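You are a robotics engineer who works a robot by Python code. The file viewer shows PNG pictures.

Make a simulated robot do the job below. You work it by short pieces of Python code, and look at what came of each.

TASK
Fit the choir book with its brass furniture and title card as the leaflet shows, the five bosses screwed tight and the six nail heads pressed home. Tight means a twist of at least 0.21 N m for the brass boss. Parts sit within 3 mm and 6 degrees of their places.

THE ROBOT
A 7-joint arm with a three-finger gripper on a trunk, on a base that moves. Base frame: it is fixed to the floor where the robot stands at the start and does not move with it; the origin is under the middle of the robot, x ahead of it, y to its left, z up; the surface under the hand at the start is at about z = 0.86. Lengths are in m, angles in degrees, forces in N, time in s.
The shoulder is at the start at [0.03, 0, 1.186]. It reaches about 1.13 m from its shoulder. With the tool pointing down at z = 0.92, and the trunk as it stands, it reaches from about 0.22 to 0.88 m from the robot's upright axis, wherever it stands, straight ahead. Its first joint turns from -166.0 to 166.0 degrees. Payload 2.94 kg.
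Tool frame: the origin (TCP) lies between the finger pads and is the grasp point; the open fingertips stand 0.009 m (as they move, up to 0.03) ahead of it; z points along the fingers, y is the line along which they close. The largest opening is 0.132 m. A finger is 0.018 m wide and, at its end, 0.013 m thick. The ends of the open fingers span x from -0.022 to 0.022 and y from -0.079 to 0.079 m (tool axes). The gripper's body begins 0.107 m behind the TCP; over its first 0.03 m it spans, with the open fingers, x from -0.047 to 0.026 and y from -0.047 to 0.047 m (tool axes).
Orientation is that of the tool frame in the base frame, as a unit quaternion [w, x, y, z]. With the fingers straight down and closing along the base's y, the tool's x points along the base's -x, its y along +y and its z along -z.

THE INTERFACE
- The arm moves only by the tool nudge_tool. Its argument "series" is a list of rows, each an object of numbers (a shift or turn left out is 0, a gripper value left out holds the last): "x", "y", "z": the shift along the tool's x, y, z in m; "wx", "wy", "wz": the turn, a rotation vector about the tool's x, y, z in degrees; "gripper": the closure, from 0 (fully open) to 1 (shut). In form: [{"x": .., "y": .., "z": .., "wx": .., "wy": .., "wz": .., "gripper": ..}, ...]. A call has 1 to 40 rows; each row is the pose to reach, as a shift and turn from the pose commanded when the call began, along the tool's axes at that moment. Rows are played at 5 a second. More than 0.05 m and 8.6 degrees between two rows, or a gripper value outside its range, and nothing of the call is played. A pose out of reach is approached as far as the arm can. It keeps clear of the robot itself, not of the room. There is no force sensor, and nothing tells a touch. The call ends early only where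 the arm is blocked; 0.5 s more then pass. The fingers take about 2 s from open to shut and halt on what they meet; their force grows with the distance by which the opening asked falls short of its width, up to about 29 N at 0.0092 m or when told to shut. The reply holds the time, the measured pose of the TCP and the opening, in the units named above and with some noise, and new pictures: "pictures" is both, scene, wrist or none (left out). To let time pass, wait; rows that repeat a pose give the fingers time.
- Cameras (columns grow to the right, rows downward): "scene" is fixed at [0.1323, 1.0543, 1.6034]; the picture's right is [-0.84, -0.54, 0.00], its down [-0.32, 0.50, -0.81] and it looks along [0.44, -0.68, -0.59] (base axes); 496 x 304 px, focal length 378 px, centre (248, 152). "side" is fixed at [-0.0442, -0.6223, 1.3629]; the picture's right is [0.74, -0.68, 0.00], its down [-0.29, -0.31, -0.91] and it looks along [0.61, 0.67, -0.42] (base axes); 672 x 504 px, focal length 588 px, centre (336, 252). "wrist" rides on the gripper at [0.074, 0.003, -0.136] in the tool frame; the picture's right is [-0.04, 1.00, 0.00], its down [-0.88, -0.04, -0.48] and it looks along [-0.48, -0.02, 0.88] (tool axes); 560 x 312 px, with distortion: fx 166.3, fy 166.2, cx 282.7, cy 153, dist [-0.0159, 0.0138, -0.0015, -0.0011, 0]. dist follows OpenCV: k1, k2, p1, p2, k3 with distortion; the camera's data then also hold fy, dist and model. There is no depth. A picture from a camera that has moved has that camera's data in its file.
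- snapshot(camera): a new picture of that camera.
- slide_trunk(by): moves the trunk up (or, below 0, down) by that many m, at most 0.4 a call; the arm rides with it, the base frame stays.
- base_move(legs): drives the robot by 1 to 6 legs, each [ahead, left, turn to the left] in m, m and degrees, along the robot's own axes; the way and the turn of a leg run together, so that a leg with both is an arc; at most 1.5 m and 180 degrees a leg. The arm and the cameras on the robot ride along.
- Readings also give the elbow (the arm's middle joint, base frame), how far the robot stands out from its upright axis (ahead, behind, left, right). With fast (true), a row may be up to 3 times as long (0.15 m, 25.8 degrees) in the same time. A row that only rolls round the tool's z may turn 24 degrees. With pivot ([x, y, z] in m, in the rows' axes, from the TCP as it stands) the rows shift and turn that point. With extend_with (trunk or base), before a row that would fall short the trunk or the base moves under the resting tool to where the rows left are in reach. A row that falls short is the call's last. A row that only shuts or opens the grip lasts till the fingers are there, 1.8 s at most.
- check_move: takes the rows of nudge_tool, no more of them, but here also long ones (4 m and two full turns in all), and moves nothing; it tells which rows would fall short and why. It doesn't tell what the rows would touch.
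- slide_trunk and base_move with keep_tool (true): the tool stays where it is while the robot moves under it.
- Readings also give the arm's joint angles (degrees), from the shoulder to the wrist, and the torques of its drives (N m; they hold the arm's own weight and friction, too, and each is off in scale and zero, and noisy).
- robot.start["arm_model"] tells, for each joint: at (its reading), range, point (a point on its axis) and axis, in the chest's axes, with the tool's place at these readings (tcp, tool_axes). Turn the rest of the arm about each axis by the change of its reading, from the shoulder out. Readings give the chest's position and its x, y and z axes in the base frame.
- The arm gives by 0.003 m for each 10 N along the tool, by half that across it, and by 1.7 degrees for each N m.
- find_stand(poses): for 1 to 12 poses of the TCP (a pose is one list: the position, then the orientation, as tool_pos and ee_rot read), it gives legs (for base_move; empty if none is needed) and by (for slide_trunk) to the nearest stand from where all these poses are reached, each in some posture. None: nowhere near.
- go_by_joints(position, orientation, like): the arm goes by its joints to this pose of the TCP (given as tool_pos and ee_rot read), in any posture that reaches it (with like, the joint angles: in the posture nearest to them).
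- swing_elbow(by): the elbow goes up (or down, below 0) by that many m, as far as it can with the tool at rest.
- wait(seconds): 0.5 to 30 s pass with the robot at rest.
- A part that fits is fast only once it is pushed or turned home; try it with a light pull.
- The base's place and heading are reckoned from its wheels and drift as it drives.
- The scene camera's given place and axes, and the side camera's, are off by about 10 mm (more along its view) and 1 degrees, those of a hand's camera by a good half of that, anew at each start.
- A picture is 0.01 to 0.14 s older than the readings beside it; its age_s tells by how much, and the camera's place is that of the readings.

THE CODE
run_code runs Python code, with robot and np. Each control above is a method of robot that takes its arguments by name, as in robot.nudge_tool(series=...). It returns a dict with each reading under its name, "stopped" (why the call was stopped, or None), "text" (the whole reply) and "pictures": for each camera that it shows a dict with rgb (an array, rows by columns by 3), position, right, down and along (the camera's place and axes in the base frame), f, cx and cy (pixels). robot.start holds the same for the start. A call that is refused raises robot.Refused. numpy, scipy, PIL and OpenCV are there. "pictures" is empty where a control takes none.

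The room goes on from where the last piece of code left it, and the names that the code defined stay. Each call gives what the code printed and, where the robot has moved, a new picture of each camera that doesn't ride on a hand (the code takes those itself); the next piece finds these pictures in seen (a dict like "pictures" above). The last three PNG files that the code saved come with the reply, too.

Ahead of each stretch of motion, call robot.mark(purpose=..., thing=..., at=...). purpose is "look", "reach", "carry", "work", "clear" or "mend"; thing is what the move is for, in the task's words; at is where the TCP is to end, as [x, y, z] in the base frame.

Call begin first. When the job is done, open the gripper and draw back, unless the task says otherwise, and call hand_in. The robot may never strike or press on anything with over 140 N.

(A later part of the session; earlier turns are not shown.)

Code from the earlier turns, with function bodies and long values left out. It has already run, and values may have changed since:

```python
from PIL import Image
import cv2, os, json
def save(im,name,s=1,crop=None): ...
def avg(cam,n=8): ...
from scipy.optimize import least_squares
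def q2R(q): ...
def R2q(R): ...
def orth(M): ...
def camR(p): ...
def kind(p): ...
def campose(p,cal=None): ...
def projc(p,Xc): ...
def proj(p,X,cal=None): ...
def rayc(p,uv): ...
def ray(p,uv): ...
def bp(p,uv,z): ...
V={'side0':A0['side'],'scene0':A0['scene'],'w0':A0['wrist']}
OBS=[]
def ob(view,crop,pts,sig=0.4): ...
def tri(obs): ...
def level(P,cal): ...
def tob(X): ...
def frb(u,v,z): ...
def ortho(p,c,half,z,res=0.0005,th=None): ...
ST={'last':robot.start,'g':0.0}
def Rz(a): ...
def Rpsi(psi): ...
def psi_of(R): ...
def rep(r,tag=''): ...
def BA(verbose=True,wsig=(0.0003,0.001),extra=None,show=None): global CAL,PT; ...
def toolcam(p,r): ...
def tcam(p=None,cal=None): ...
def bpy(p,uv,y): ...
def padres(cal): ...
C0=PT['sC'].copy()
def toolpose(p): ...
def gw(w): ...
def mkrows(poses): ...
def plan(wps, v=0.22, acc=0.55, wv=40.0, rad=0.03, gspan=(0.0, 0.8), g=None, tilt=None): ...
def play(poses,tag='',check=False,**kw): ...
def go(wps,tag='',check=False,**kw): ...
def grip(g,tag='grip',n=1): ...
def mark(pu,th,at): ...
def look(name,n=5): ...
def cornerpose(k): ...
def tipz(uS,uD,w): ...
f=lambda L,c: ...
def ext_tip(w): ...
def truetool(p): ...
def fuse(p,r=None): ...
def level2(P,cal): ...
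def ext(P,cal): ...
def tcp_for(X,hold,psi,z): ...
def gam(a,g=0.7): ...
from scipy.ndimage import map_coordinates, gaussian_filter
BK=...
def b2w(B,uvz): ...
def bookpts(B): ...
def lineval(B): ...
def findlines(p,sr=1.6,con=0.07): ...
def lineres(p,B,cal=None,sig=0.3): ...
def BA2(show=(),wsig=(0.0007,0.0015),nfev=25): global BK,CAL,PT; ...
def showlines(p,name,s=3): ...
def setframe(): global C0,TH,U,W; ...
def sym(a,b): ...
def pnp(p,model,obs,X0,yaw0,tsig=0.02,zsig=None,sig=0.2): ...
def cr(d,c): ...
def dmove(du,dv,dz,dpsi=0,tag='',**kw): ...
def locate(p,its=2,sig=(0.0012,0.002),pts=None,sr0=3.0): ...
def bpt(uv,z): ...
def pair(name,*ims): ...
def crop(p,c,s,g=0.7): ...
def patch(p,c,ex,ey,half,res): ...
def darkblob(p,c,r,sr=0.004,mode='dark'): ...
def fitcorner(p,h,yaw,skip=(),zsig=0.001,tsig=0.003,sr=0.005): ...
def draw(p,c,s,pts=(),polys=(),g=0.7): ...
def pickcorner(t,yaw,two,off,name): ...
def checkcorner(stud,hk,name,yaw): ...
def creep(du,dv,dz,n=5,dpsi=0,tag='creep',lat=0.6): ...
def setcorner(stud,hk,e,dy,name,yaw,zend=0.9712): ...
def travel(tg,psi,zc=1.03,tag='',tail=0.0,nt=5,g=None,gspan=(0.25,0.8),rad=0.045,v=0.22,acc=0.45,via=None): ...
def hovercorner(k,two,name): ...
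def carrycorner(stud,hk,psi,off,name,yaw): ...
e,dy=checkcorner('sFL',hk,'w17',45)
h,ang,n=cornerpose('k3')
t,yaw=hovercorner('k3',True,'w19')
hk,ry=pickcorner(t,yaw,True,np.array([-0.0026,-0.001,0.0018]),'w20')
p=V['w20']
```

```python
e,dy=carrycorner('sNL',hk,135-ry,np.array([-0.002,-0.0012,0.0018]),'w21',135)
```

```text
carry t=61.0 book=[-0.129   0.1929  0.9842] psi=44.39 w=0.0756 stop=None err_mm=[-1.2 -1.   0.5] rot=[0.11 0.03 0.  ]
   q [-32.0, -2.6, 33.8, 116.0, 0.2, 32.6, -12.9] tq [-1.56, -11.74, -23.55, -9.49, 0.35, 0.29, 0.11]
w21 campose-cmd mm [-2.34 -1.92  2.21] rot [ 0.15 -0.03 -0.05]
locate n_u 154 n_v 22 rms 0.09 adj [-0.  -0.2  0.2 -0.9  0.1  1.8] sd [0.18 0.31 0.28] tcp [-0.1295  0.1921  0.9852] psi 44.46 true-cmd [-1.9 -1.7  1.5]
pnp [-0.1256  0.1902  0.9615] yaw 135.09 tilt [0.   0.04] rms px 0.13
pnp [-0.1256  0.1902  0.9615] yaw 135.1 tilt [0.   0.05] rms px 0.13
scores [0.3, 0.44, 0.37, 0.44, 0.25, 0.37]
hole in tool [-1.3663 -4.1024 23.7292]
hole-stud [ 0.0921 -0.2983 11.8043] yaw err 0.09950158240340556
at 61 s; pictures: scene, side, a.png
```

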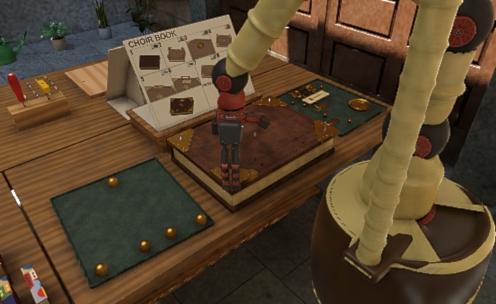

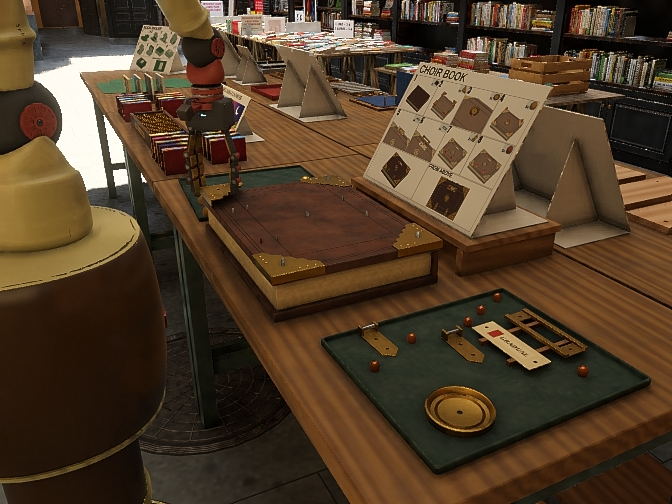

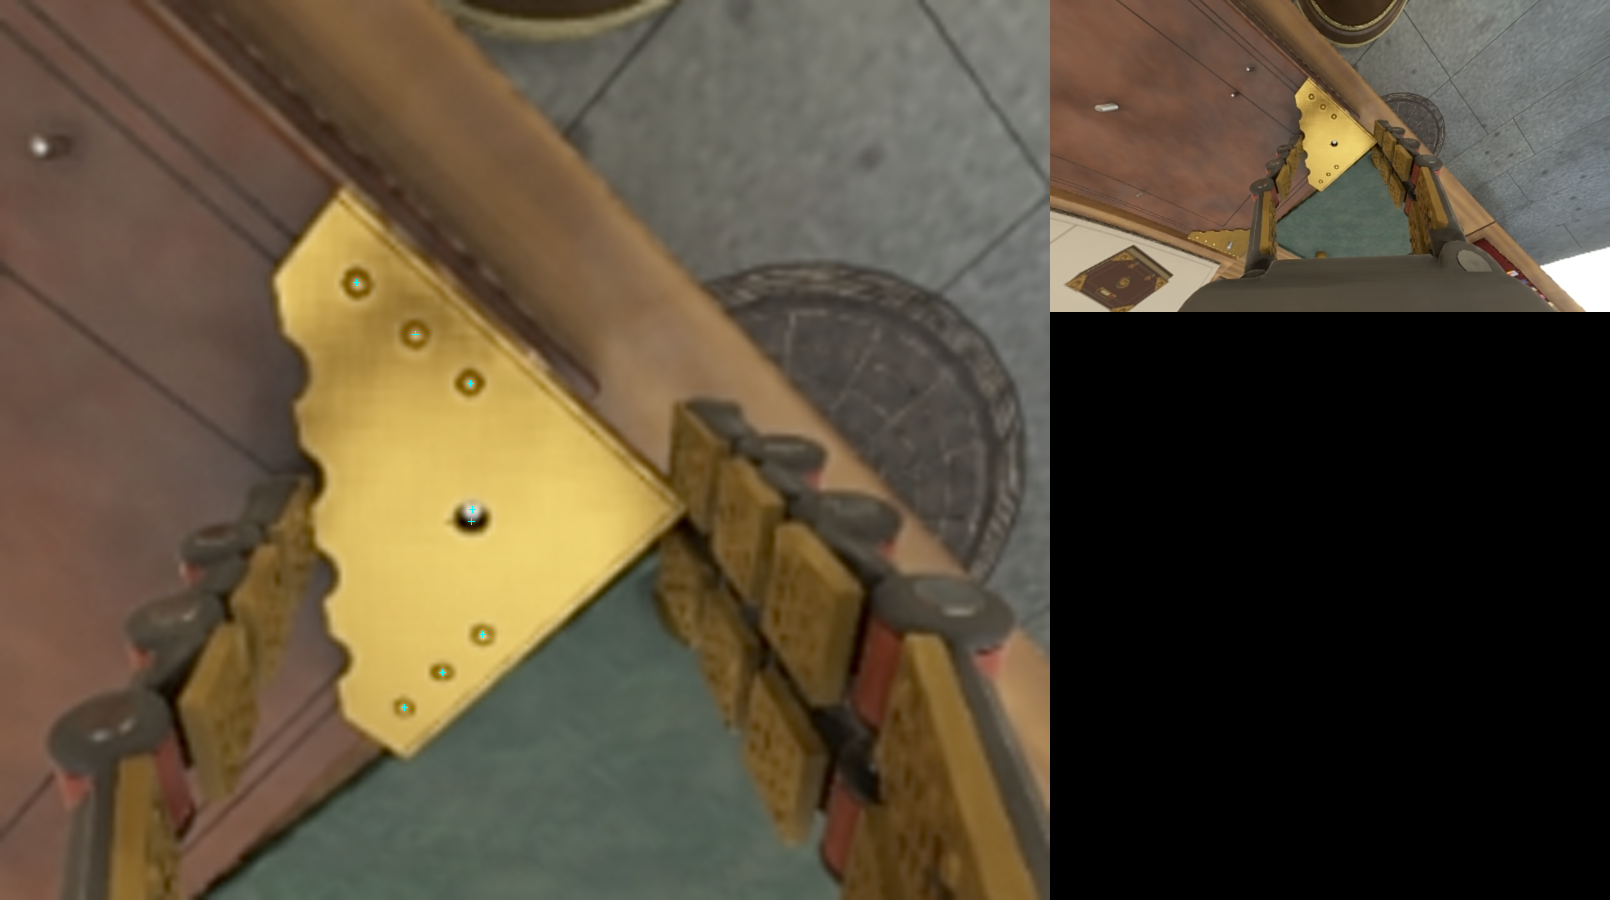

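```python
setcorner('sNL',hk,e,dy,'w22',135,0.973)
os.rename('a.png','b.png')
for v in ['w3','w4','w14','w15','w19','w20','w10']: V[v].pop('lines',None)
keep=dict(V)
V={k:v for k,v in keep.items() if k in ['side0','scene0','w0','w1','w2','w3','w5','w6','w9','w11','w12','w16','w17','w21']}
BA2(show=['ros','n','B','t','c','f'],wsig=(0.0008,0.0015),nfev=15); setframe()
V=keep
im2,bk2=ortho(V['side0'],PT['ros'],0.06,0.866,0.00015); Image.fromarray(im2).save('a.png')
```

```text
creep t=62.5 book=[-0.13    0.193   0.9737] psi=44.36 w=0.0756 stop=None err_mm=[-2.1 -0.9  2.2] rot=[-0.11 -0.03  0.02]
   q [-32.3, -1.6, 34.6, 115.8, -0.2, 30.9, -12.2] tq [-1.5, -12.12, -23.0, -8.52, 0.78, 0.23, -0.04]
w22 campose-cmd mm [-2.69  1.11  1.77] rot [-0.04 -0.05  0.04]
locate n_u 157 n_v 29 rms 0.06 adj [-0.  -1.1  0.4  1.5  1.4  0.5] sd [0.16 0.29 0.25] tcp [-0.1305  0.193   0.9739] psi 44.39 true-cmd [-2.6 -0.7  2.4]
pnp [-0.1264  0.1912  0.9496] yaw 135.03 tilt [0.16 1.07] rms px 0.08
shift in tool [-0.2956  0.1056  0.5223] hole-stud [-0.6884  0.7741 -0.1339]
open t=63.2 book=[-0.131   0.1928  0.9736] psi=44.36 w=0.0941 stop=None err_mm=[-3.2 -0.8  2.1] rot=[-0.11 -0.03  0.02]
   q [-32.3, -1.6, 34.6, 115.8, -0.2, 31.1, -12.2] tq [-1.49, -11.13, -22.43, -8.74, 0.53, 0.17, 0.05]
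w22b campose-cmd mm [-3.5   0.03  1.15] rot [-0.07  0.04  0.04]
side [-0.0049  0.0109 -0.0131  0.0107  0.0133  0.0102] [0.0019 0.0019 0.0022 0.0015 0.0016 0.0013]
scene [-0.0055 -0.012  -0.0009 -0.0042  0.0135  0.0112] [0.0024 0.0027 0.0021 0.0021 0.0019 0.0016]
wrist [-0.0072 -0.0004  0.0004 -0.0015  0.0085  0.005 ] [0.0002 0.0006 0.0009 0.0008 0.0008 0.0011]
{'x': (644.96, 0.5), 'y': (197.09, 0.35), 'z': (943.49, 1.04), 'th': (-305.55, 1.11), 'uc': (4.61, 0.35), 'a': (158.99, 0.38), 'b': (218.94, 0.41), 'o1': (13.06, 0.34), 'o2': (19.07, 0.34), 'o3': (57.05, 0.34), 'os': (28.98, 0.37), 'hs': (13.05, 0.48), 'hp': (10.43, 0.54), 'pn': (-125.68, 0.41), 'pf': (-95.84, 0.42), 'pv': (85.14, 0.22), 'cu': (104.01, 0.58), 'cv': (52.23, 0.31)}
w0 [ 0.7 -6.  -0.2 -0.8  0.4 -9.5] 74 0.14
w1 [-0.9 -0.4 -0.6  0.2 -0.3  0.2] 255 0.12
w2 [ 0.1 -0.  -0.4 -0.4 -0.2  0.1] 221 0.12
w3 [ 0.3 -1.2  0.4 -0.2 -0.3 -0.6] 0 
w5 [ 0.3  0.3 -0.4 -0.3  0.3 -1.1] 130 0.13
w6 [ 0.   0.8 -0.2  1.6  0.6 -0.8] 130 0.1
w9 [-0.4  0.3 -0.2  0.1  0.3  0.2] 69 0.16
w11 [ 0.5 -0.4  0.1  0.1 -0.2 -0.4] 136 0.08
w12 [-0.2 -0.6  1.   1.3  0.3 -0.4] 136 0.11
w16 [ 0.1  0.4  0.4  0.1 -1.   0.7] 186 0.11
w17 [-0.   0.8 -0.1  0.4  0.4  0.8] 183 0.13
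w21 [ 0.1 -0.1  0.1 -1.3 -0.5  1.2] 176 0.09
B1 [-0.1243  0.3026  0.8723] []
B2 [-0.1129  0.3868  0.8723] []
B3 [-0.1073  0.4572  0.873 ] []
B4 [-0.1027  0.5681  0.8728] []
B5 [0.1706 0.4141 0.8726] []
c1a [-0.037  -0.3414  0.8665] []
c1b [-0.0348 -0.3717  0.8664] []
c2a [ 0.0699 -0.4106  0.8666] [('w0', [0.8, 0.0])]
c2b [ 0.0693 -0.4406  0.8664] []
cFL [ 0.149  -0.3872  0.8735] []
cFR [ 0.1505 -0.5121  0.874 ] []
cNL [ 0.1061 -0.3885  0.8733] []
cNR [ 0.1087 -0.5141  0.8736] []
chL [ 0.1274 -0.3986  0.8738] []
chR [ 0.1295 -0.5025  0.8738] []
fhL [ 0.1957 -0.3969  0.8737] []
fhR [ 0.1985 -0.5003  0.8737] []
n1 [-0.076  -0.4061  0.8698] []
n2 [ 0.01   -0.3679  0.8699] []
n3 [ 0.1154 -0.368   0.8703] []
n4 [ 0.1585 -0.3469  0.8701] []
n5 [ 0.2109 -0.3251  0.8701] []
n6 [ 0.177  -0.5443  0.8701] []
ros [-0.0264 -0.5363  0.8674] []
tNR [-0.1558 -0.221   0.863 ] [('w0', [0.8, -0.4])]
bNR [-0.155  -0.2183  0.9435] [('w1', [-1.0, 0.5])]
bNL [-0.1544  0.2186  0.9435] [('side0', [0.4, -1.1]), ('scene0', [-0.9, 0.6])]
iFR [ 0.1055 -0.1621  0.9435] [('w1', [-0.9, 0.1])]
bFL [0.1626 0.2182 0.9435] [('side0', [2.2, -0.4]), ('w0', [-0.5, 1.0])]
iFL [0.1059 0.1617 0.9435] [('side0', [-0.8, -0.1])]
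pCL [0.1032 0.052  0.9487] [('w0', [0.5, 0.9])]
at 63 s; pictures: scene, side, b.png, a.png
```

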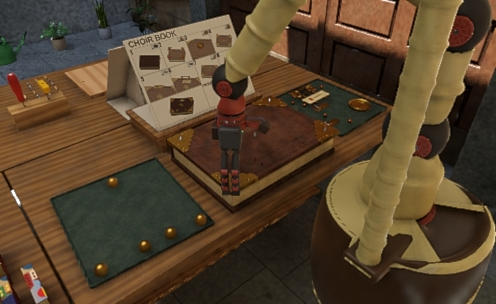

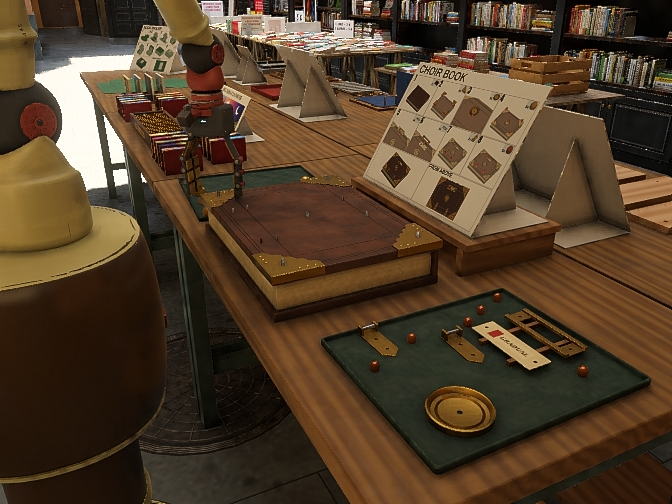

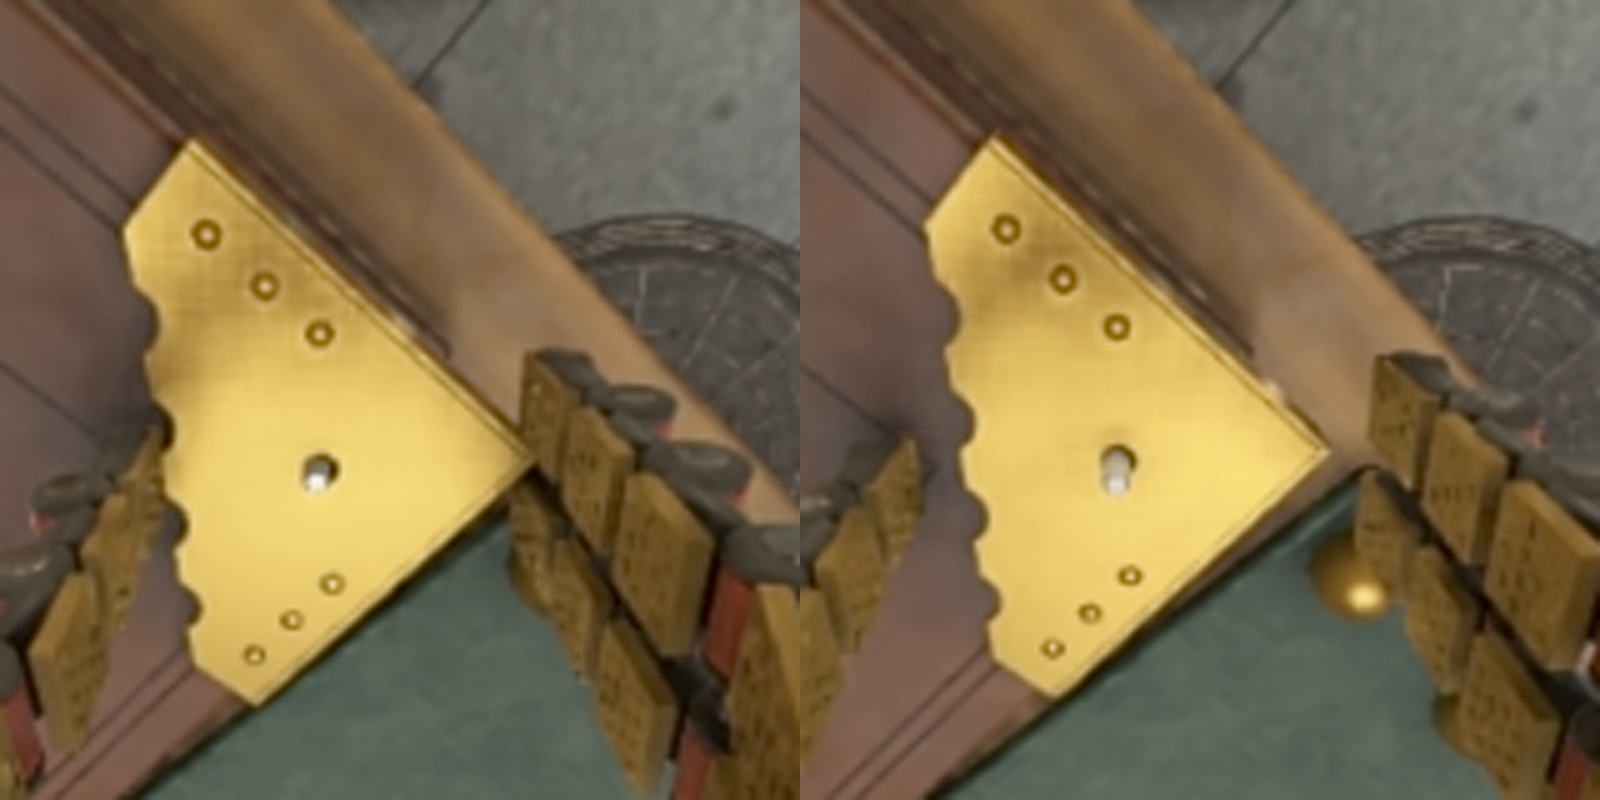

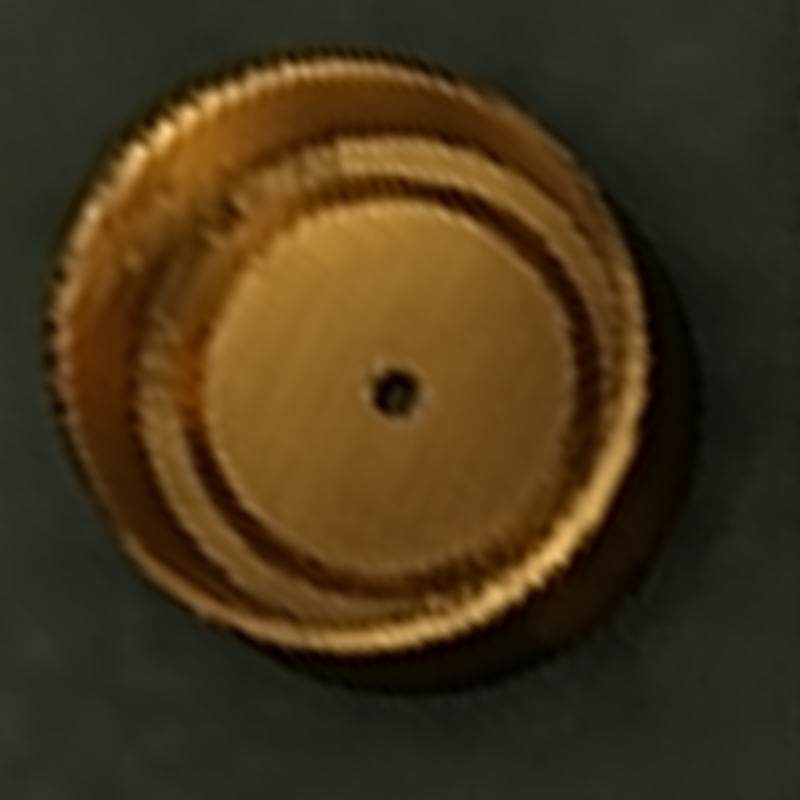

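```python
OFF=np.array([-0.0028,-0.0018,0.0015])
tg=PT['ros'].copy(); tg[2]=0.925; tg-=OFF
mark('reach','round brass centre plate',tg-[0,0,0.031])
travel(tg,40,zc=1.015,tag='hover ros',g=gw(0.104))
p=look('w23'); fuse(p); locate(p)
th_=np.linspace(0,2*np.pi,73); CIR=np.stack([np.cos(th_),np.sin(th_),0*th_],-1)
uv,sc=darkblob(p,PT['ros'],0.0036,0.005); X=bp(p,uv,0.8672); print(tob(X),sc)
pair('a.png',draw(p,(190,40,400,220),6,[uv],[X+CIR*0.045+[0,0,0.0075]]),crop(p,(0,0,560,312),1))
```

```text
hover ros t=68.7 book=[-0.0234 -0.5346  0.9213] psi=40.10 w=0.1032 stop=None err_mm=[-0.9 -0.6 -2.2] rot=[0.  0.  0.1]
   q [48.7, 35.6, 24.2, 73.0, 0.2, 47.0, -89.0] tq [-2.02, -22.6, -30.11, -11.79, 0.3, 0.26, 0.11]
w23 campose-cmd mm [-1.23 -0.08 -0.29] rot [ 0.19 -0.01 -0.08]
locate n_u 0 n_v 13 rms 0.09 adj [ 0.   0.   0.   0.   0.1 -0. ] sd [1.2  1.18 0.75] tcp [-0.0237 -0.5344  0.9223] psi 40.01 true-cmd [-1.1 -0.3 -1.2]
[-0.0242 -0.5356  0.8672] 1.2250047961918402
at 69 s; pictures: scene, side, a.png
```

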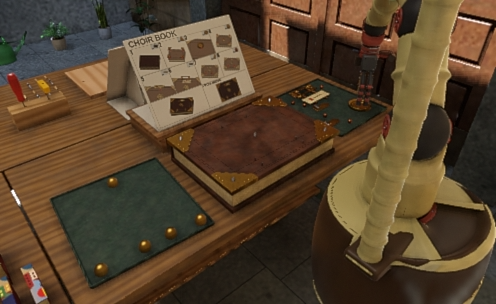

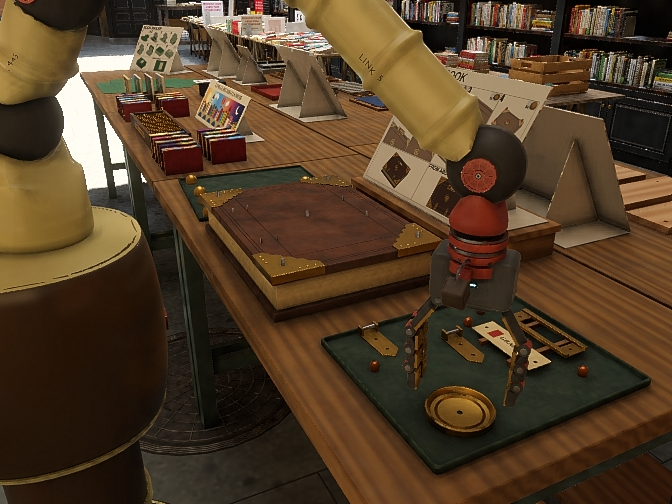

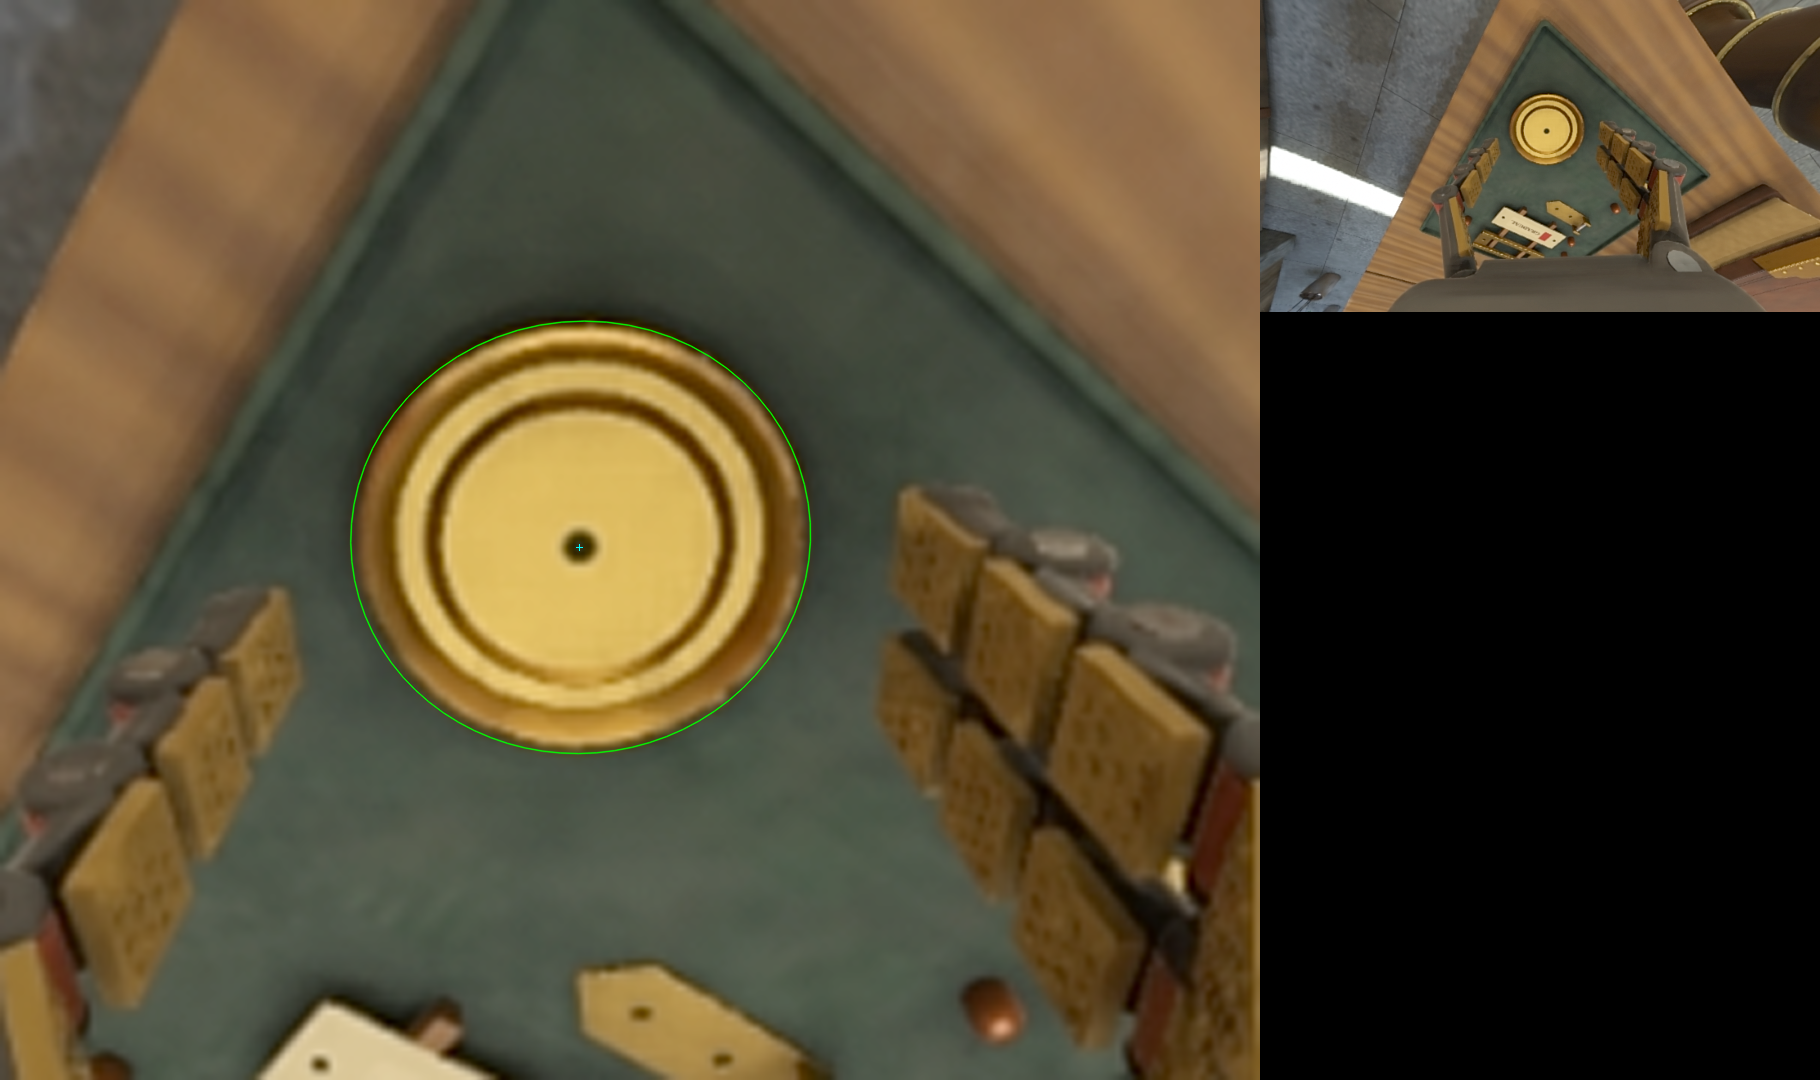

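```python
def offmodel(P):
    A=[];Y=[];w=[]
    ks=[k for k in V if 'cmdP' in V[k] and k not in ('w2','w5','w9','w11','w14','w19')]
    for i,k in enumerate(ks):
        p=V[k]; A.append(np.r_[1,(p['cmdP']-C0)[:2]]); Y.append(truetool(p)[0]-p['cmdP']); w.append(0.95**(len(ks)-i)*(0.4+np.exp(-np.linalg.norm(p['cmdP']-P)/0.15)))
    A=np.array(A);Y=np.array(Y);w=np.sqrt(np.array(w))[:,None]
    co=np.linalg.lstsq(np.vstack([A*w,[[0,.1,0],[0,0,.1]]]),np.vstack([Y*w,np.zeros((2,3))]),rcond=None)[0]
    return np.r_[1,(P-C0)[:2]]@co
for q in [X,PT['sC'],PT['B1'],PT['sNR']]: print(offmodel(q)*1000)
tg=X.copy(); tg[2]=0.894
go([(tg-offmodel(tg),40)],'down',v=0.08,acc=0.2,g=gw(0.099))
p=look('w24'); fuse(p); S=avg('side',4)
P,R=truetool(p); uv,sc=darkblob(p,X,0.0036,0.005); X=bp(p,uv,0.8672); print(tob(X),'in tool',R.T@(X-P)*1000)
print('tri',tob(tri([(p,uv),(V['side0'],[o[2] for o in OBS if o[0]=='side0' and o[1]=='ros'][0])])))
pair('a.png',draw(p,(200,70,380,210),5,[uv],[X+CIR*0.0445+[0,0,0.0075]]),crop(S,(400,365,530,450),7))
```

```text
[-1.0361 -0.9332 -0.6802]
[-1.8311 -1.2236  1.1587]
[-2.4649 -0.9993  1.557 ]
[-1.483  -1.3481  0.3533]
down t=70.1 book=[-0.024  -0.5376  0.8935] psi=40.10 w=0.0991 stop=None err_mm=[-1.4 -2.9 -1.2] rot=[ 0.13 -0.09  0.1 ]
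   q [48.9, 37.7, 25.1, 72.2, 0.3, 44.8, -89.3] tq [-1.28, -22.41, -30.17, -11.05, 0.34, 0.39, 0.08]
w24 campose-cmd mm [-1.32 -1.53  0.09] rot [ 0.13 -0.12 -0.01]
[-0.0238 -0.537   0.8672] in tool [-0.1104 -0.3126 26.9533]
tri [-0.0245 -0.5369  0.8677]
at 70 s; pictures: scene, side, a.png
```

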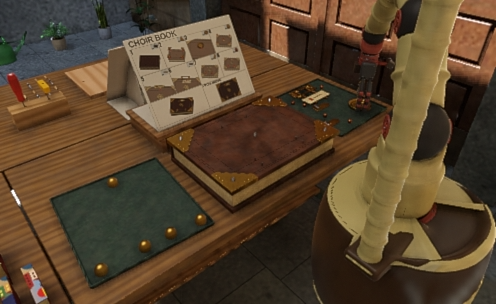

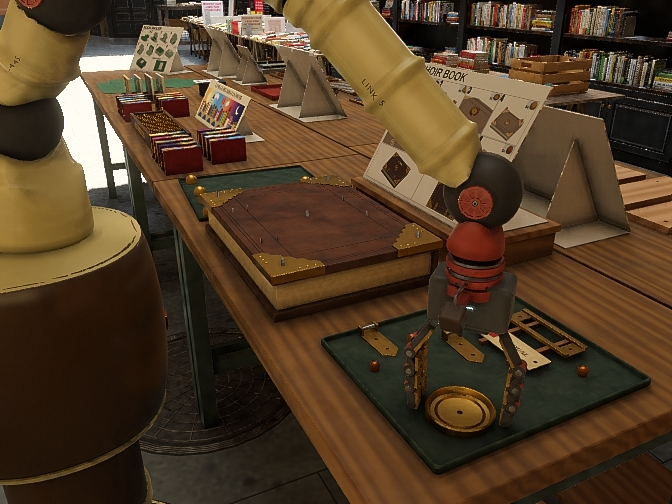

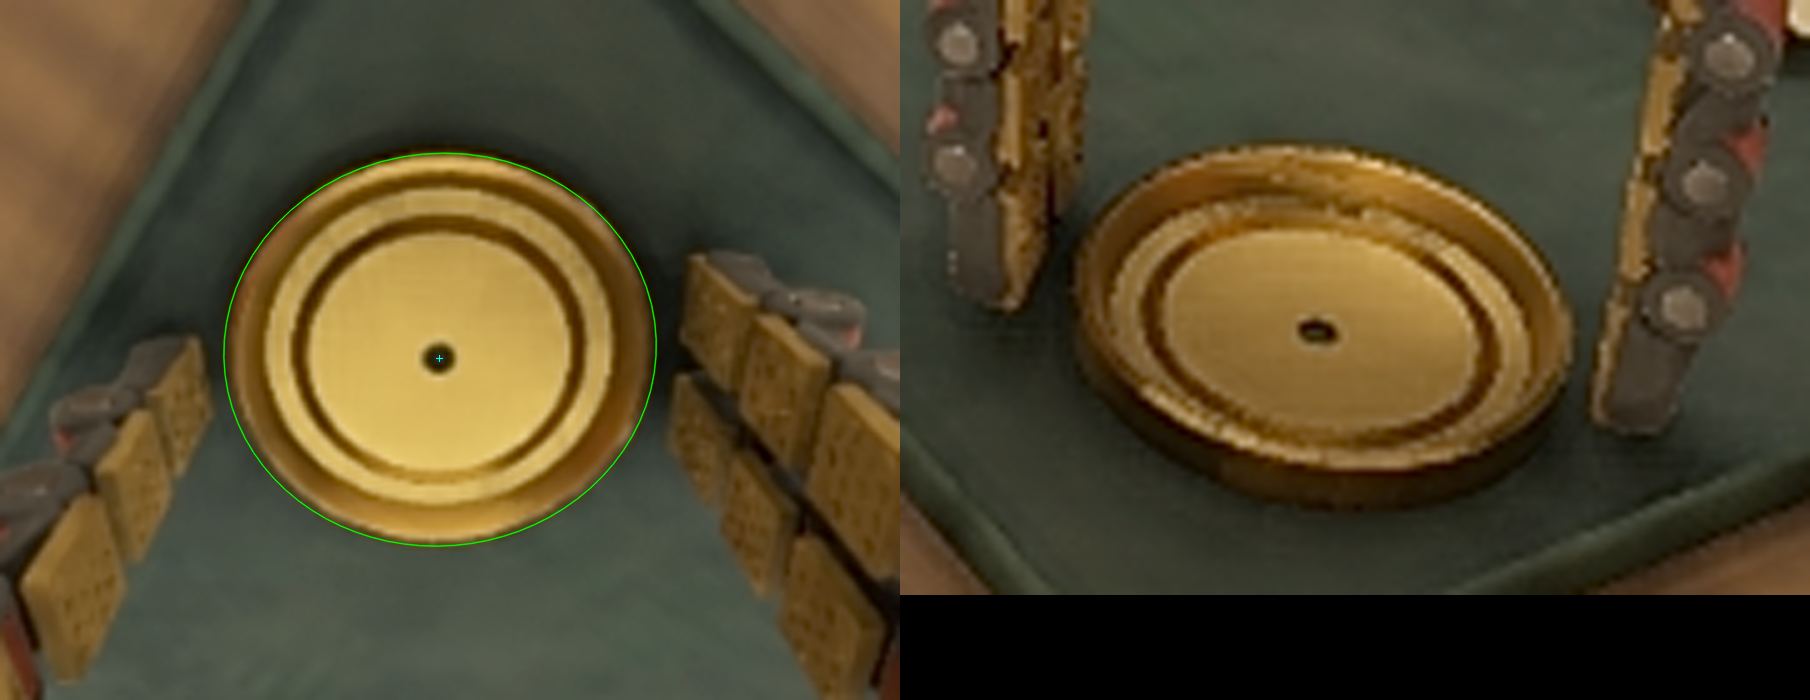

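```python
grip(gw(0.081),'close')
p=look('w25'); fuse(p); P,R=truetool(p); uv,sc=darkblob(p,X,0.0036,0.005); hk=bpt(uv,0.0267); print('hole in tool',hk*1000)
a0=draw(p,(220,80,360,200),5,[uv])
assert 0.084<ST['last']['grip_width']<0.091
psi=30
tg=tcp_for(PT['sC'],hk,psi,BK['z']+BK['hs']+0.0055+hk[2]); tg=tg-offmodel(tg)
mark('carry','round brass centre plate',tg-[0,0,0.016])
travel(tg,psi,zc=1.02,tag='carry',tail=0.012,nt=6,v=0.2,acc=0.35,rad=0.035)
p=look('w26'); fuse(p); P,R=locate(p); uv2,sc=darkblob(p,P+R@hk,0.0036,0.003); print(uv,uv2)
e=tob(P+R@hk)-tob(PT['sC']); print(e*1000)
pair('a.png',a0,draw(p,(220,80,360,200),5,[uv2,proj(p,PT['sC']+[0,0,BK['hs']/2])]),crop(p,(0,0,560,312),1))
```

```text
close t=71.1 book=[-0.0227 -0.5376  0.8931] psi=40.10 w=0.0873 stop=None err_mm=[-0.2 -3.3 -1.6] rot=[0.  0.  0.1]
   q [48.9, 39.0, 22.5, 73.8, 0.3, 44.5, -89.3] tq [-1.59, -22.61, -29.51, -11.03, 0.43, 0.5, 0.04]
w25 campose-cmd mm [-1.74 -1.97 -0.6 ] rot [ 0.24 -0.01 -0.1 ]
hole in tool [-0.0626  0.4482 26.7   ]
carry t=77.2 book=[ 0.0002 -0.001   0.9889] psi=30.14 w=0.0873 stop=None err_mm=[-1.9 -1.9  1.2] rot=[0.34 0.04 0.14]
   q [-2.6, 5.5, 30.8, 106.7, 0.5, 37.0, -28.1] tq [-1.37, -14.6, -25.36, -9.93, 0.43, 0.27, 0.07]
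w26 campose-cmd mm [-0.8  -0.51  2.37] rot [0.25 0.1  0.03]
locate n_u 161 n_v 123 rms 0.13 adj [ 0.4  0.3 -0.3 -1.1  0.8  0. ] sd [0.13 0.14 0.06] tcp [0.0008 0.0002 0.9891] psi 30.09 true-cmd [-1.1 -1.   1.4]
[288.5363 141.8047] [288.5457 142.0804]
[ 0.5686  0.662  12.3544]
at 77 s; pictures: scene, side, a.png
```

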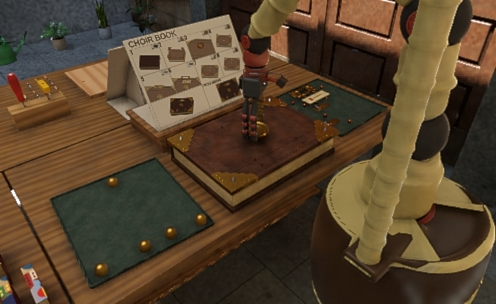

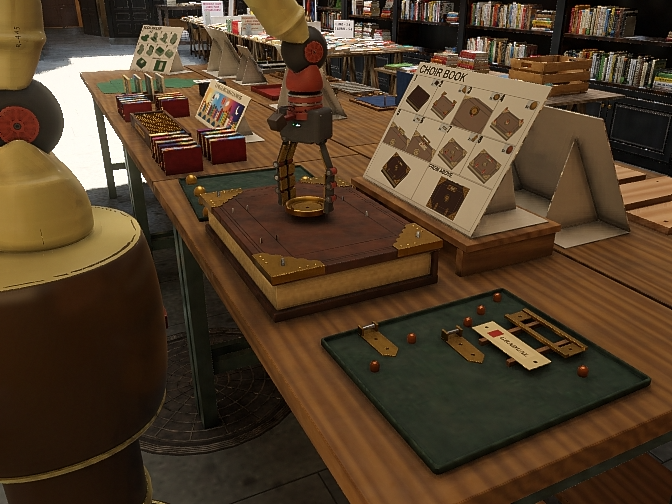

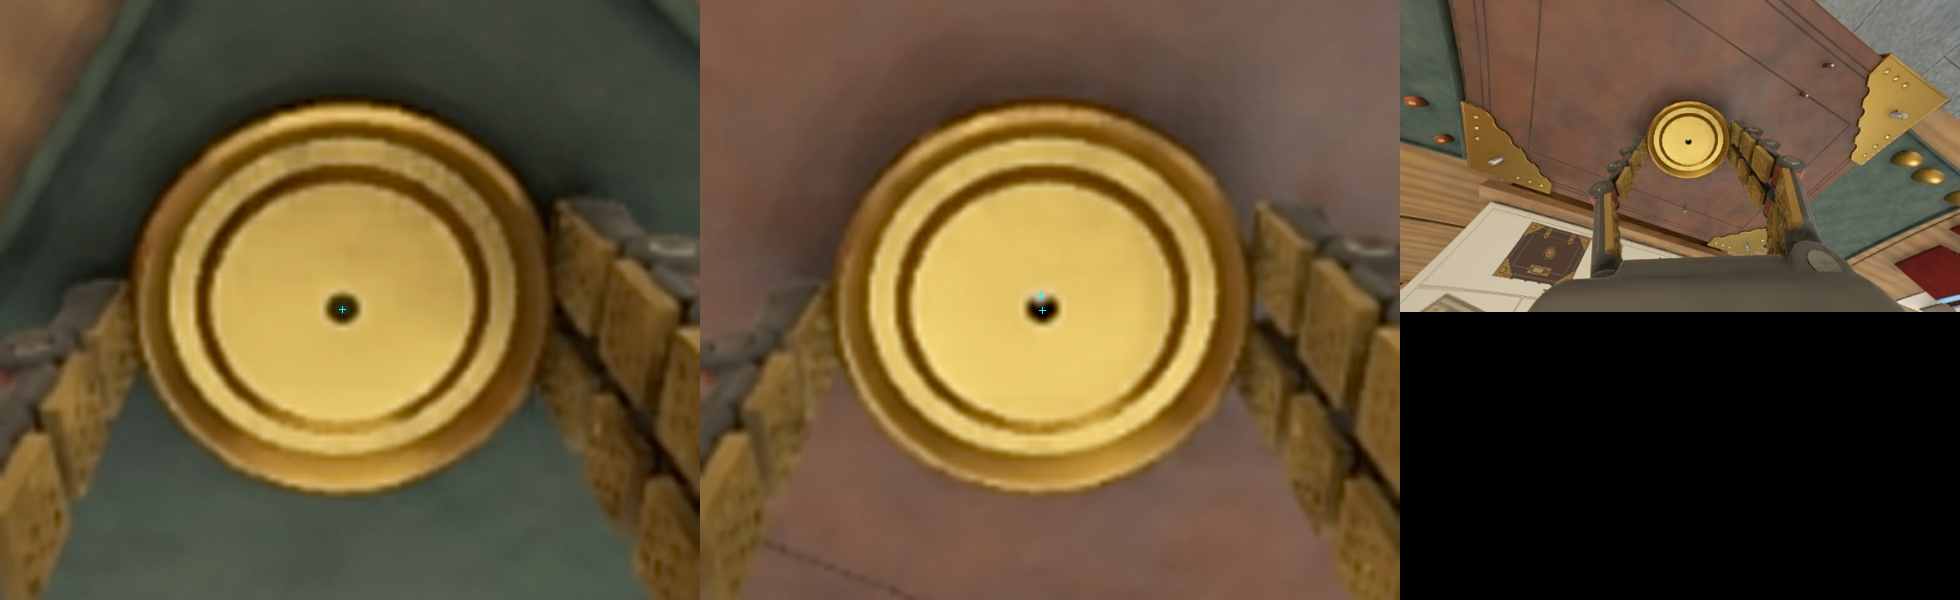

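```python
creep(-e[0]*0.8,-e[1]*0.8,-0.0166,8,lat=0.25)
p=look('w27'); fuse(p); P,R=locate(p); e=tob(P+R@hk)-tob(PT['sC']); print(e*1000)
S=avg('side',4)
pair('a.png',draw(p,(220,80,360,200),5,[uv]),crop(S,(265,180,350,240),10))
```

```text
creep t=79.1 book=[-0.0013 -0.0023  0.973 ] psi=30.14 w=0.0873 stop=None err_mm=[-3.3 -2.3  1.9] rot=[0.23 0.02 0.14]
   q [-2.5, 6.4, 31.8, 106.8, 0.4, 34.9, -28.1] tq [-1.46, -13.81, -23.78, -8.59, 0.2, 1.04, 0.05]
w27 campose-cmd mm [-2.52  0.22  3.47] rot [0.24 0.02 0.01]
locate n_u 173 n_v 137 rms 0.17 adj [ 0.1 -0.3  0.5  0.1  1.1 -0.2] sd [0.11 0.13 0.05] tcp [-0.0013 -0.0013  0.9741] psi 30.06 true-cmd [-2.9 -1.4  3.1]
[-1.5703 -0.789  -2.5714]
at 79 s; pictures: scene, side, a.png
```

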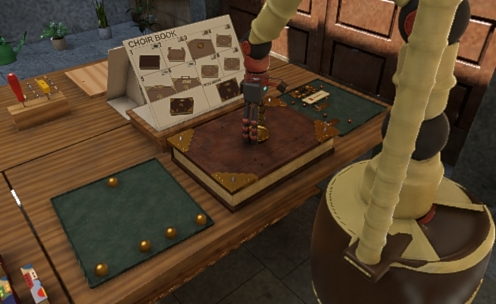

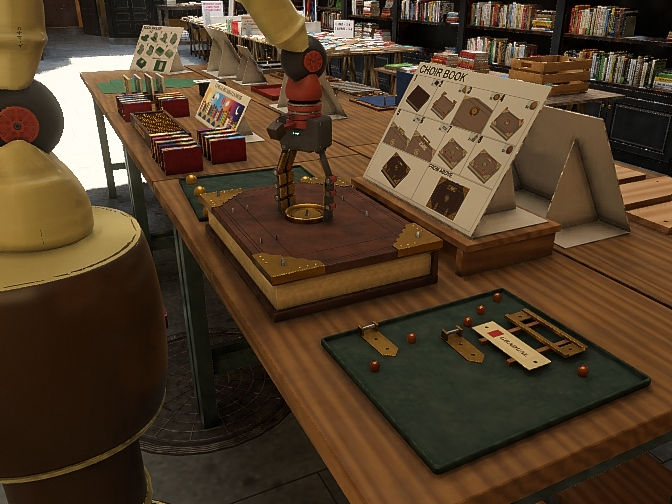

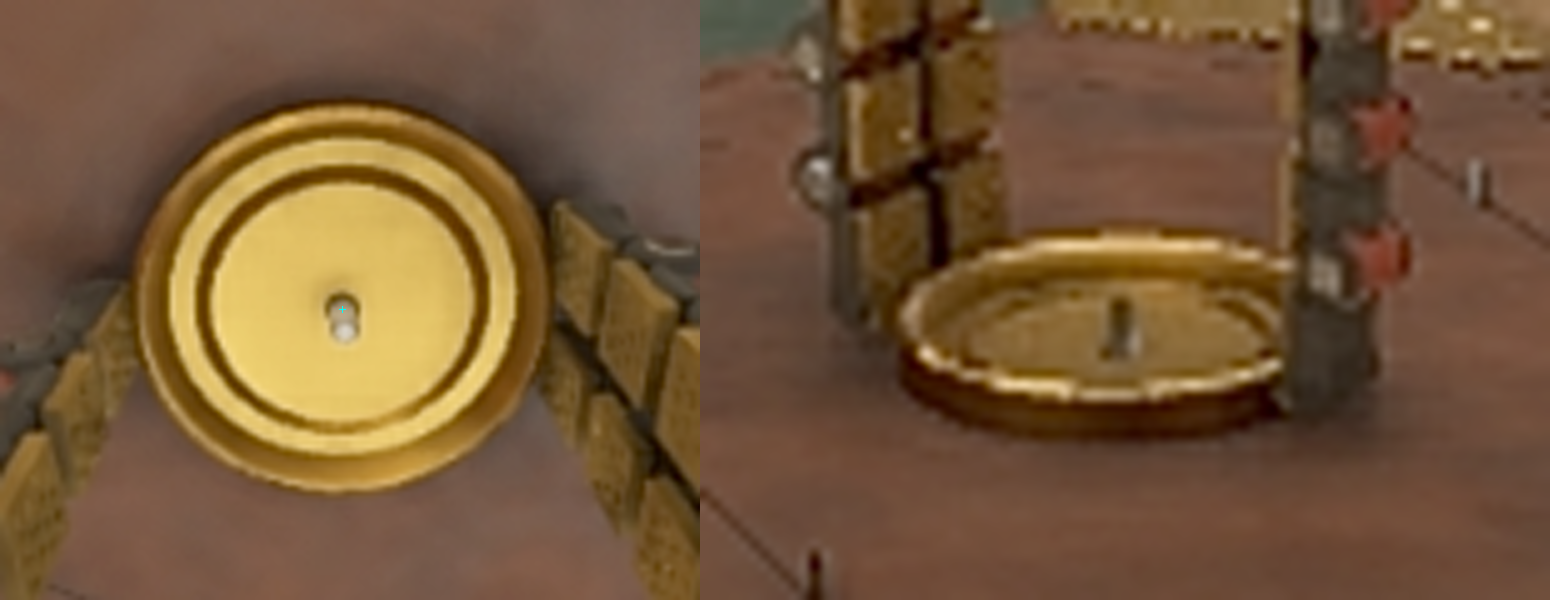

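```python
mark('clear','round brass centre plate',ST['P']+[0,0,0.04])
grip(gw(0.099),'open')
p=look('w28'); fuse(p); locate(p)
ZT=0.8648
def revsil(p,c,prof,axis=None):
    ang=np.linspace(0,2*np.pi,72,endpoint=False)
    L=np.concatenate([np.stack([r*np.cos(ang),r*np.sin(ang),np.full_like(ang,z)],-1) for r,z in prof])
    if axis is not None: L=L@axis.T
    uv=proj(p,c+L).astype(np.float32); return cv2.convexHull(uv)[:,0,:].astype(float)
def dome(r,h1,H): return [(r,0)]+[(r*np.cos(a),h1+(H-h1)*np.sin(a)) for a in np.linspace(0,np.pi/2,12)]
def drawsil(p,c,prof,s=10,half=26,axis=None):
    hull=revsil(p,c,prof,axis); m=hull.mean(0).round().astype(int); Hh,Ww=p['rgb'].shape[:2]
    m=np.clip(m,half,[Ww-half,Hh-half]); cr_=(m[0]-half,m[1]-half,m[0]+half,m[1]+half)
    a=crop(p,cr_,s,0.55).copy(); cv2.polylines(a,[np.int32(((hull-cr_[:2])*s-0.5)*16)],True,(0,255,255),1,cv2.LINE_AA,4); return a
BP=dome(0.015,0.009,0.022)
ims=[drawsil(V[v],np.r_[PT[b][:2],ZT],BP,s=int(360/(2*hf)),half=hf) for v,b,hf in [('w2','B1',30),('w3','B2',30),('w14','B1',30),('w19','B5',30),('side0','B4',10)]]
pair('a.png',*ims)
pair('b.png',crop(p,(220,80,360,200),4))
```

```text
open t=80.3 book=[-0.0014 -0.0013  0.9714] psi=30.02 w=0.0988 stop=None err_mm=[-3.1 -1.3  0.3] rot=[0.1  0.13 0.02]
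   q [-2.6, 7.4, 30.2, 107.9, 0.3, 34.4, -27.9] tq [-1.4, -14.2, -23.74, -9.54, 0.4, 0.28, 0.08]
w28 campose-cmd mm [-3.9  -0.66  0.45] rot [0.15 0.09 0.05]
locate n_u 169 n_v 130 rms 0.2 adj [-0.1 -0.2  1.1 -0.4 -0.4  0.8] sd [0.11 0.13 0.05] tcp [-0.0019 -0.0013  0.9725] psi 30.08 true-cmd [-3.5 -1.2  1.5]
at 80 s; pictures: scene, side, a.png, b.png
```

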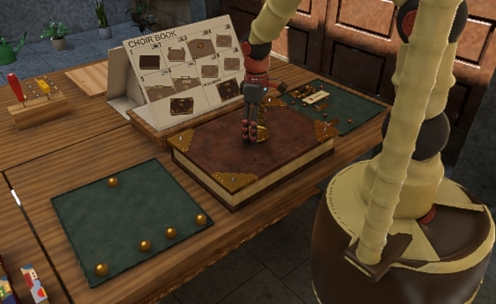

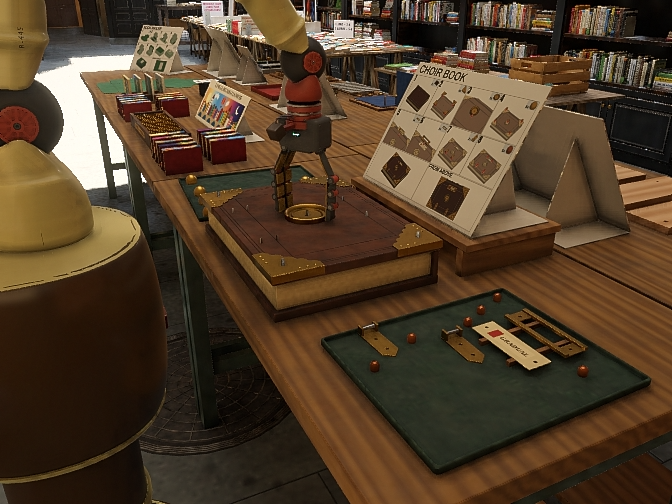

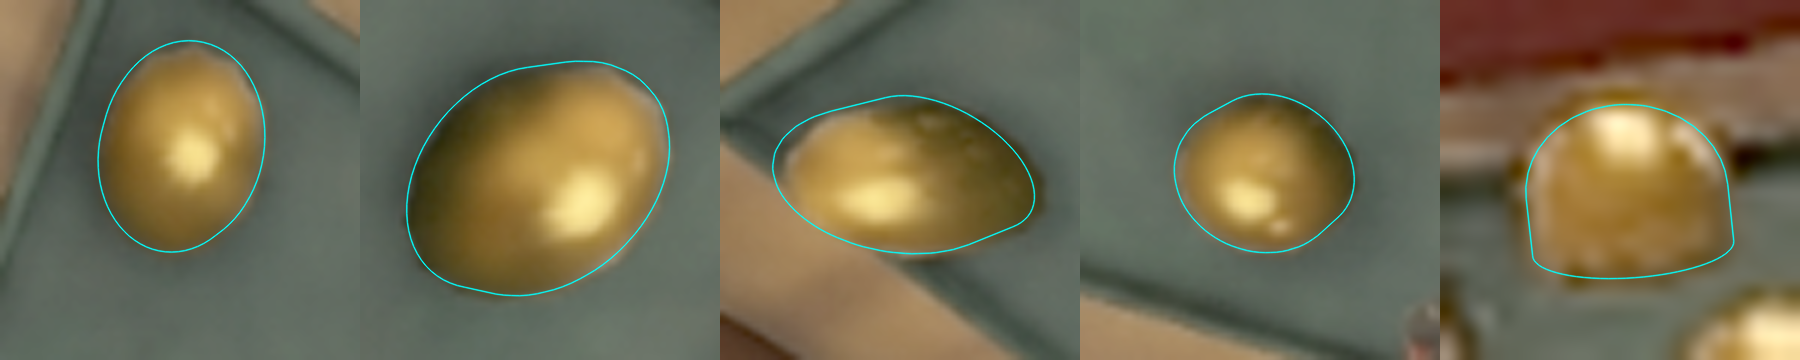

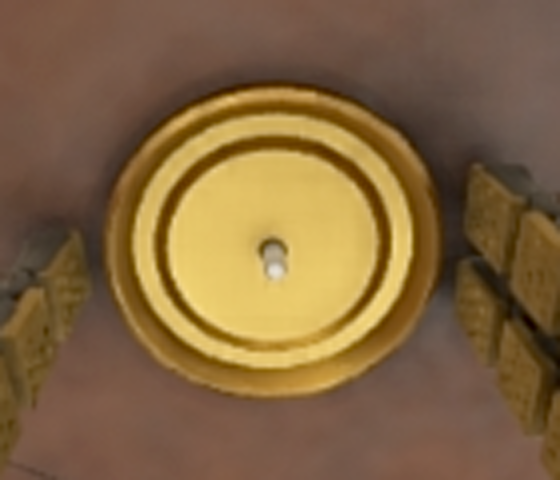

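```python
def silfit(p,c,prof,zsig=1e-5,mask=None,axis=None,chroma=None,its=3,sr=3.0,verbose=True):
    rgb=p['rgb'].astype(float)
    F=chroma(rgb) if chroma else (rgb[...,0]-rgb[...,2])/(rgb.sum(2)+15)
    c=np.array(c,float); z0=c[2]
    for it in range(its):
        hull=revsil(p,c,prof,axis); m=hull.mean(0); E=[]
        for a in np.linspace(0,2*np.pi,48,endpoint=False):
            n=np.array([np.cos(a),np.sin(a)])
            if mask and not mask(np.degrees(a)): continue
            q=hull[np.argmax(hull@n)]; ss=np.arange(-sr-1.5,sr+1.51,0.1); g=q+ss[:,None]*n-0.5
            if g[:,0].min()<0 or g[:,1].min()<0 or g[:,0].max()>F.shape[1]-1 or g[:,1].max()>F.shape[0]-1: continue
            pr=gaussian_filter(map_coordinates(F,[g[:,1],g[:,0]],order=1),4); D=pr[:-20]-pr[20:]; j=np.argmax(D[5:-5])+5
            if D[j]>0.04: E.append((n,q+ss[10+j]*n))
        N=np.array([e[0] for e in E]); Q=np.array([e[1] for e in E])
        def res(x):
            ang=np.linspace(0,2*np.pi,72,endpoint=False)
            L=np.concatenate([np.stack([r*np.cos(ang),r*np.sin(ang),np.full_like(ang,z)],-1) for r,z in prof])
            if axis is not None: L=L@axis.T
            h=proj(p,x[:3]+L); return np.r_[((h@N.T).max(0)+x[3]-(N*Q).sum(1))/0.3,(x[2]-z0)/zsig,x[3]/0.5]
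        s=least_squares(res,np.r_[c,0],x_scale=[.001,.001,.001,1],loss='cauchy'); c=s.x[:3]
    if verbose: print('sil',tob(c),'grow px',round(s.x[3],2),'n',len(E),'mad',round(float(np.median(np.abs(s.fun))*0.3),2))
    return c
BX={}
for b,vs in [('B1',['w2','w14','w1']),('B2',['w2','w3','w14']),('B3',['w2','w14']),('B4',['w2','w14','w1']),('B5',['w9','w19','w10'])]:
    BX[b]=np.mean([silfit(V[v],np.r_[PT[b][:2],ZT],BP) for v in vs],0)
ims=[]
for v in ['w2','w14','w1']:
    im,bk=ortho(V[v],BX['B1'],0.05,0.870,0.0002); ims.append(gam(im,0.5))
im,bk=ortho(V['w14'],BX['B4'],0.05,0.870,0.0002); ims.append(gam(im,0.5))
pair('a.png',*ims)
pair('b.png',crop(V['side0'],(415,445,465,480),16,0.5),crop(V['side0'],(172,168,222,228),10,0.5))
```

```text
sil [-0.1231  0.3029  0.8648] grow px -0.71 n 48 mad 0.22
sil [-0.1223  0.3042  0.8648] grow px -0.65 n 48 mad 0.25
sil [-0.1238  0.3027  0.8648] grow px -0.2 n 48 mad 0.13
sil [-0.1121  0.3871  0.8648] grow px -0.71 n 48 mad 0.12
sil [-0.112   0.3869  0.8648] grow px -0.74 n 48 mad 0.27
sil [-0.1115  0.3877  0.8648] grow px -0.43 n 48 mad 0.21
sil [-0.1068  0.4576  0.8648] grow px -0.53 n 48 mad 0.18
sil [-0.1058  0.4578  0.8648] grow px -0.8 n 48 mad 0.19
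sil [-0.1031  0.568   0.8648] grow px -0.07 n 48 mad 0.29
sil [-0.1023  0.5677  0.8648] grow px -0.36 n 26 mad 0.15
sil [-0.1019  0.5679  0.8648] grow px -0.61 n 48 mad 0.24
sil [0.1714 0.414  0.8648] grow px -0.46 n 48 mad 0.15
sil [0.1709 0.4149 0.8648] grow px -0.57 n 48 mad 0.1
sil [0.1705 0.4142 0.8648] grow px -0.5 n 48 mad 0.2
at 80 s; pictures: a.png, b.png
```

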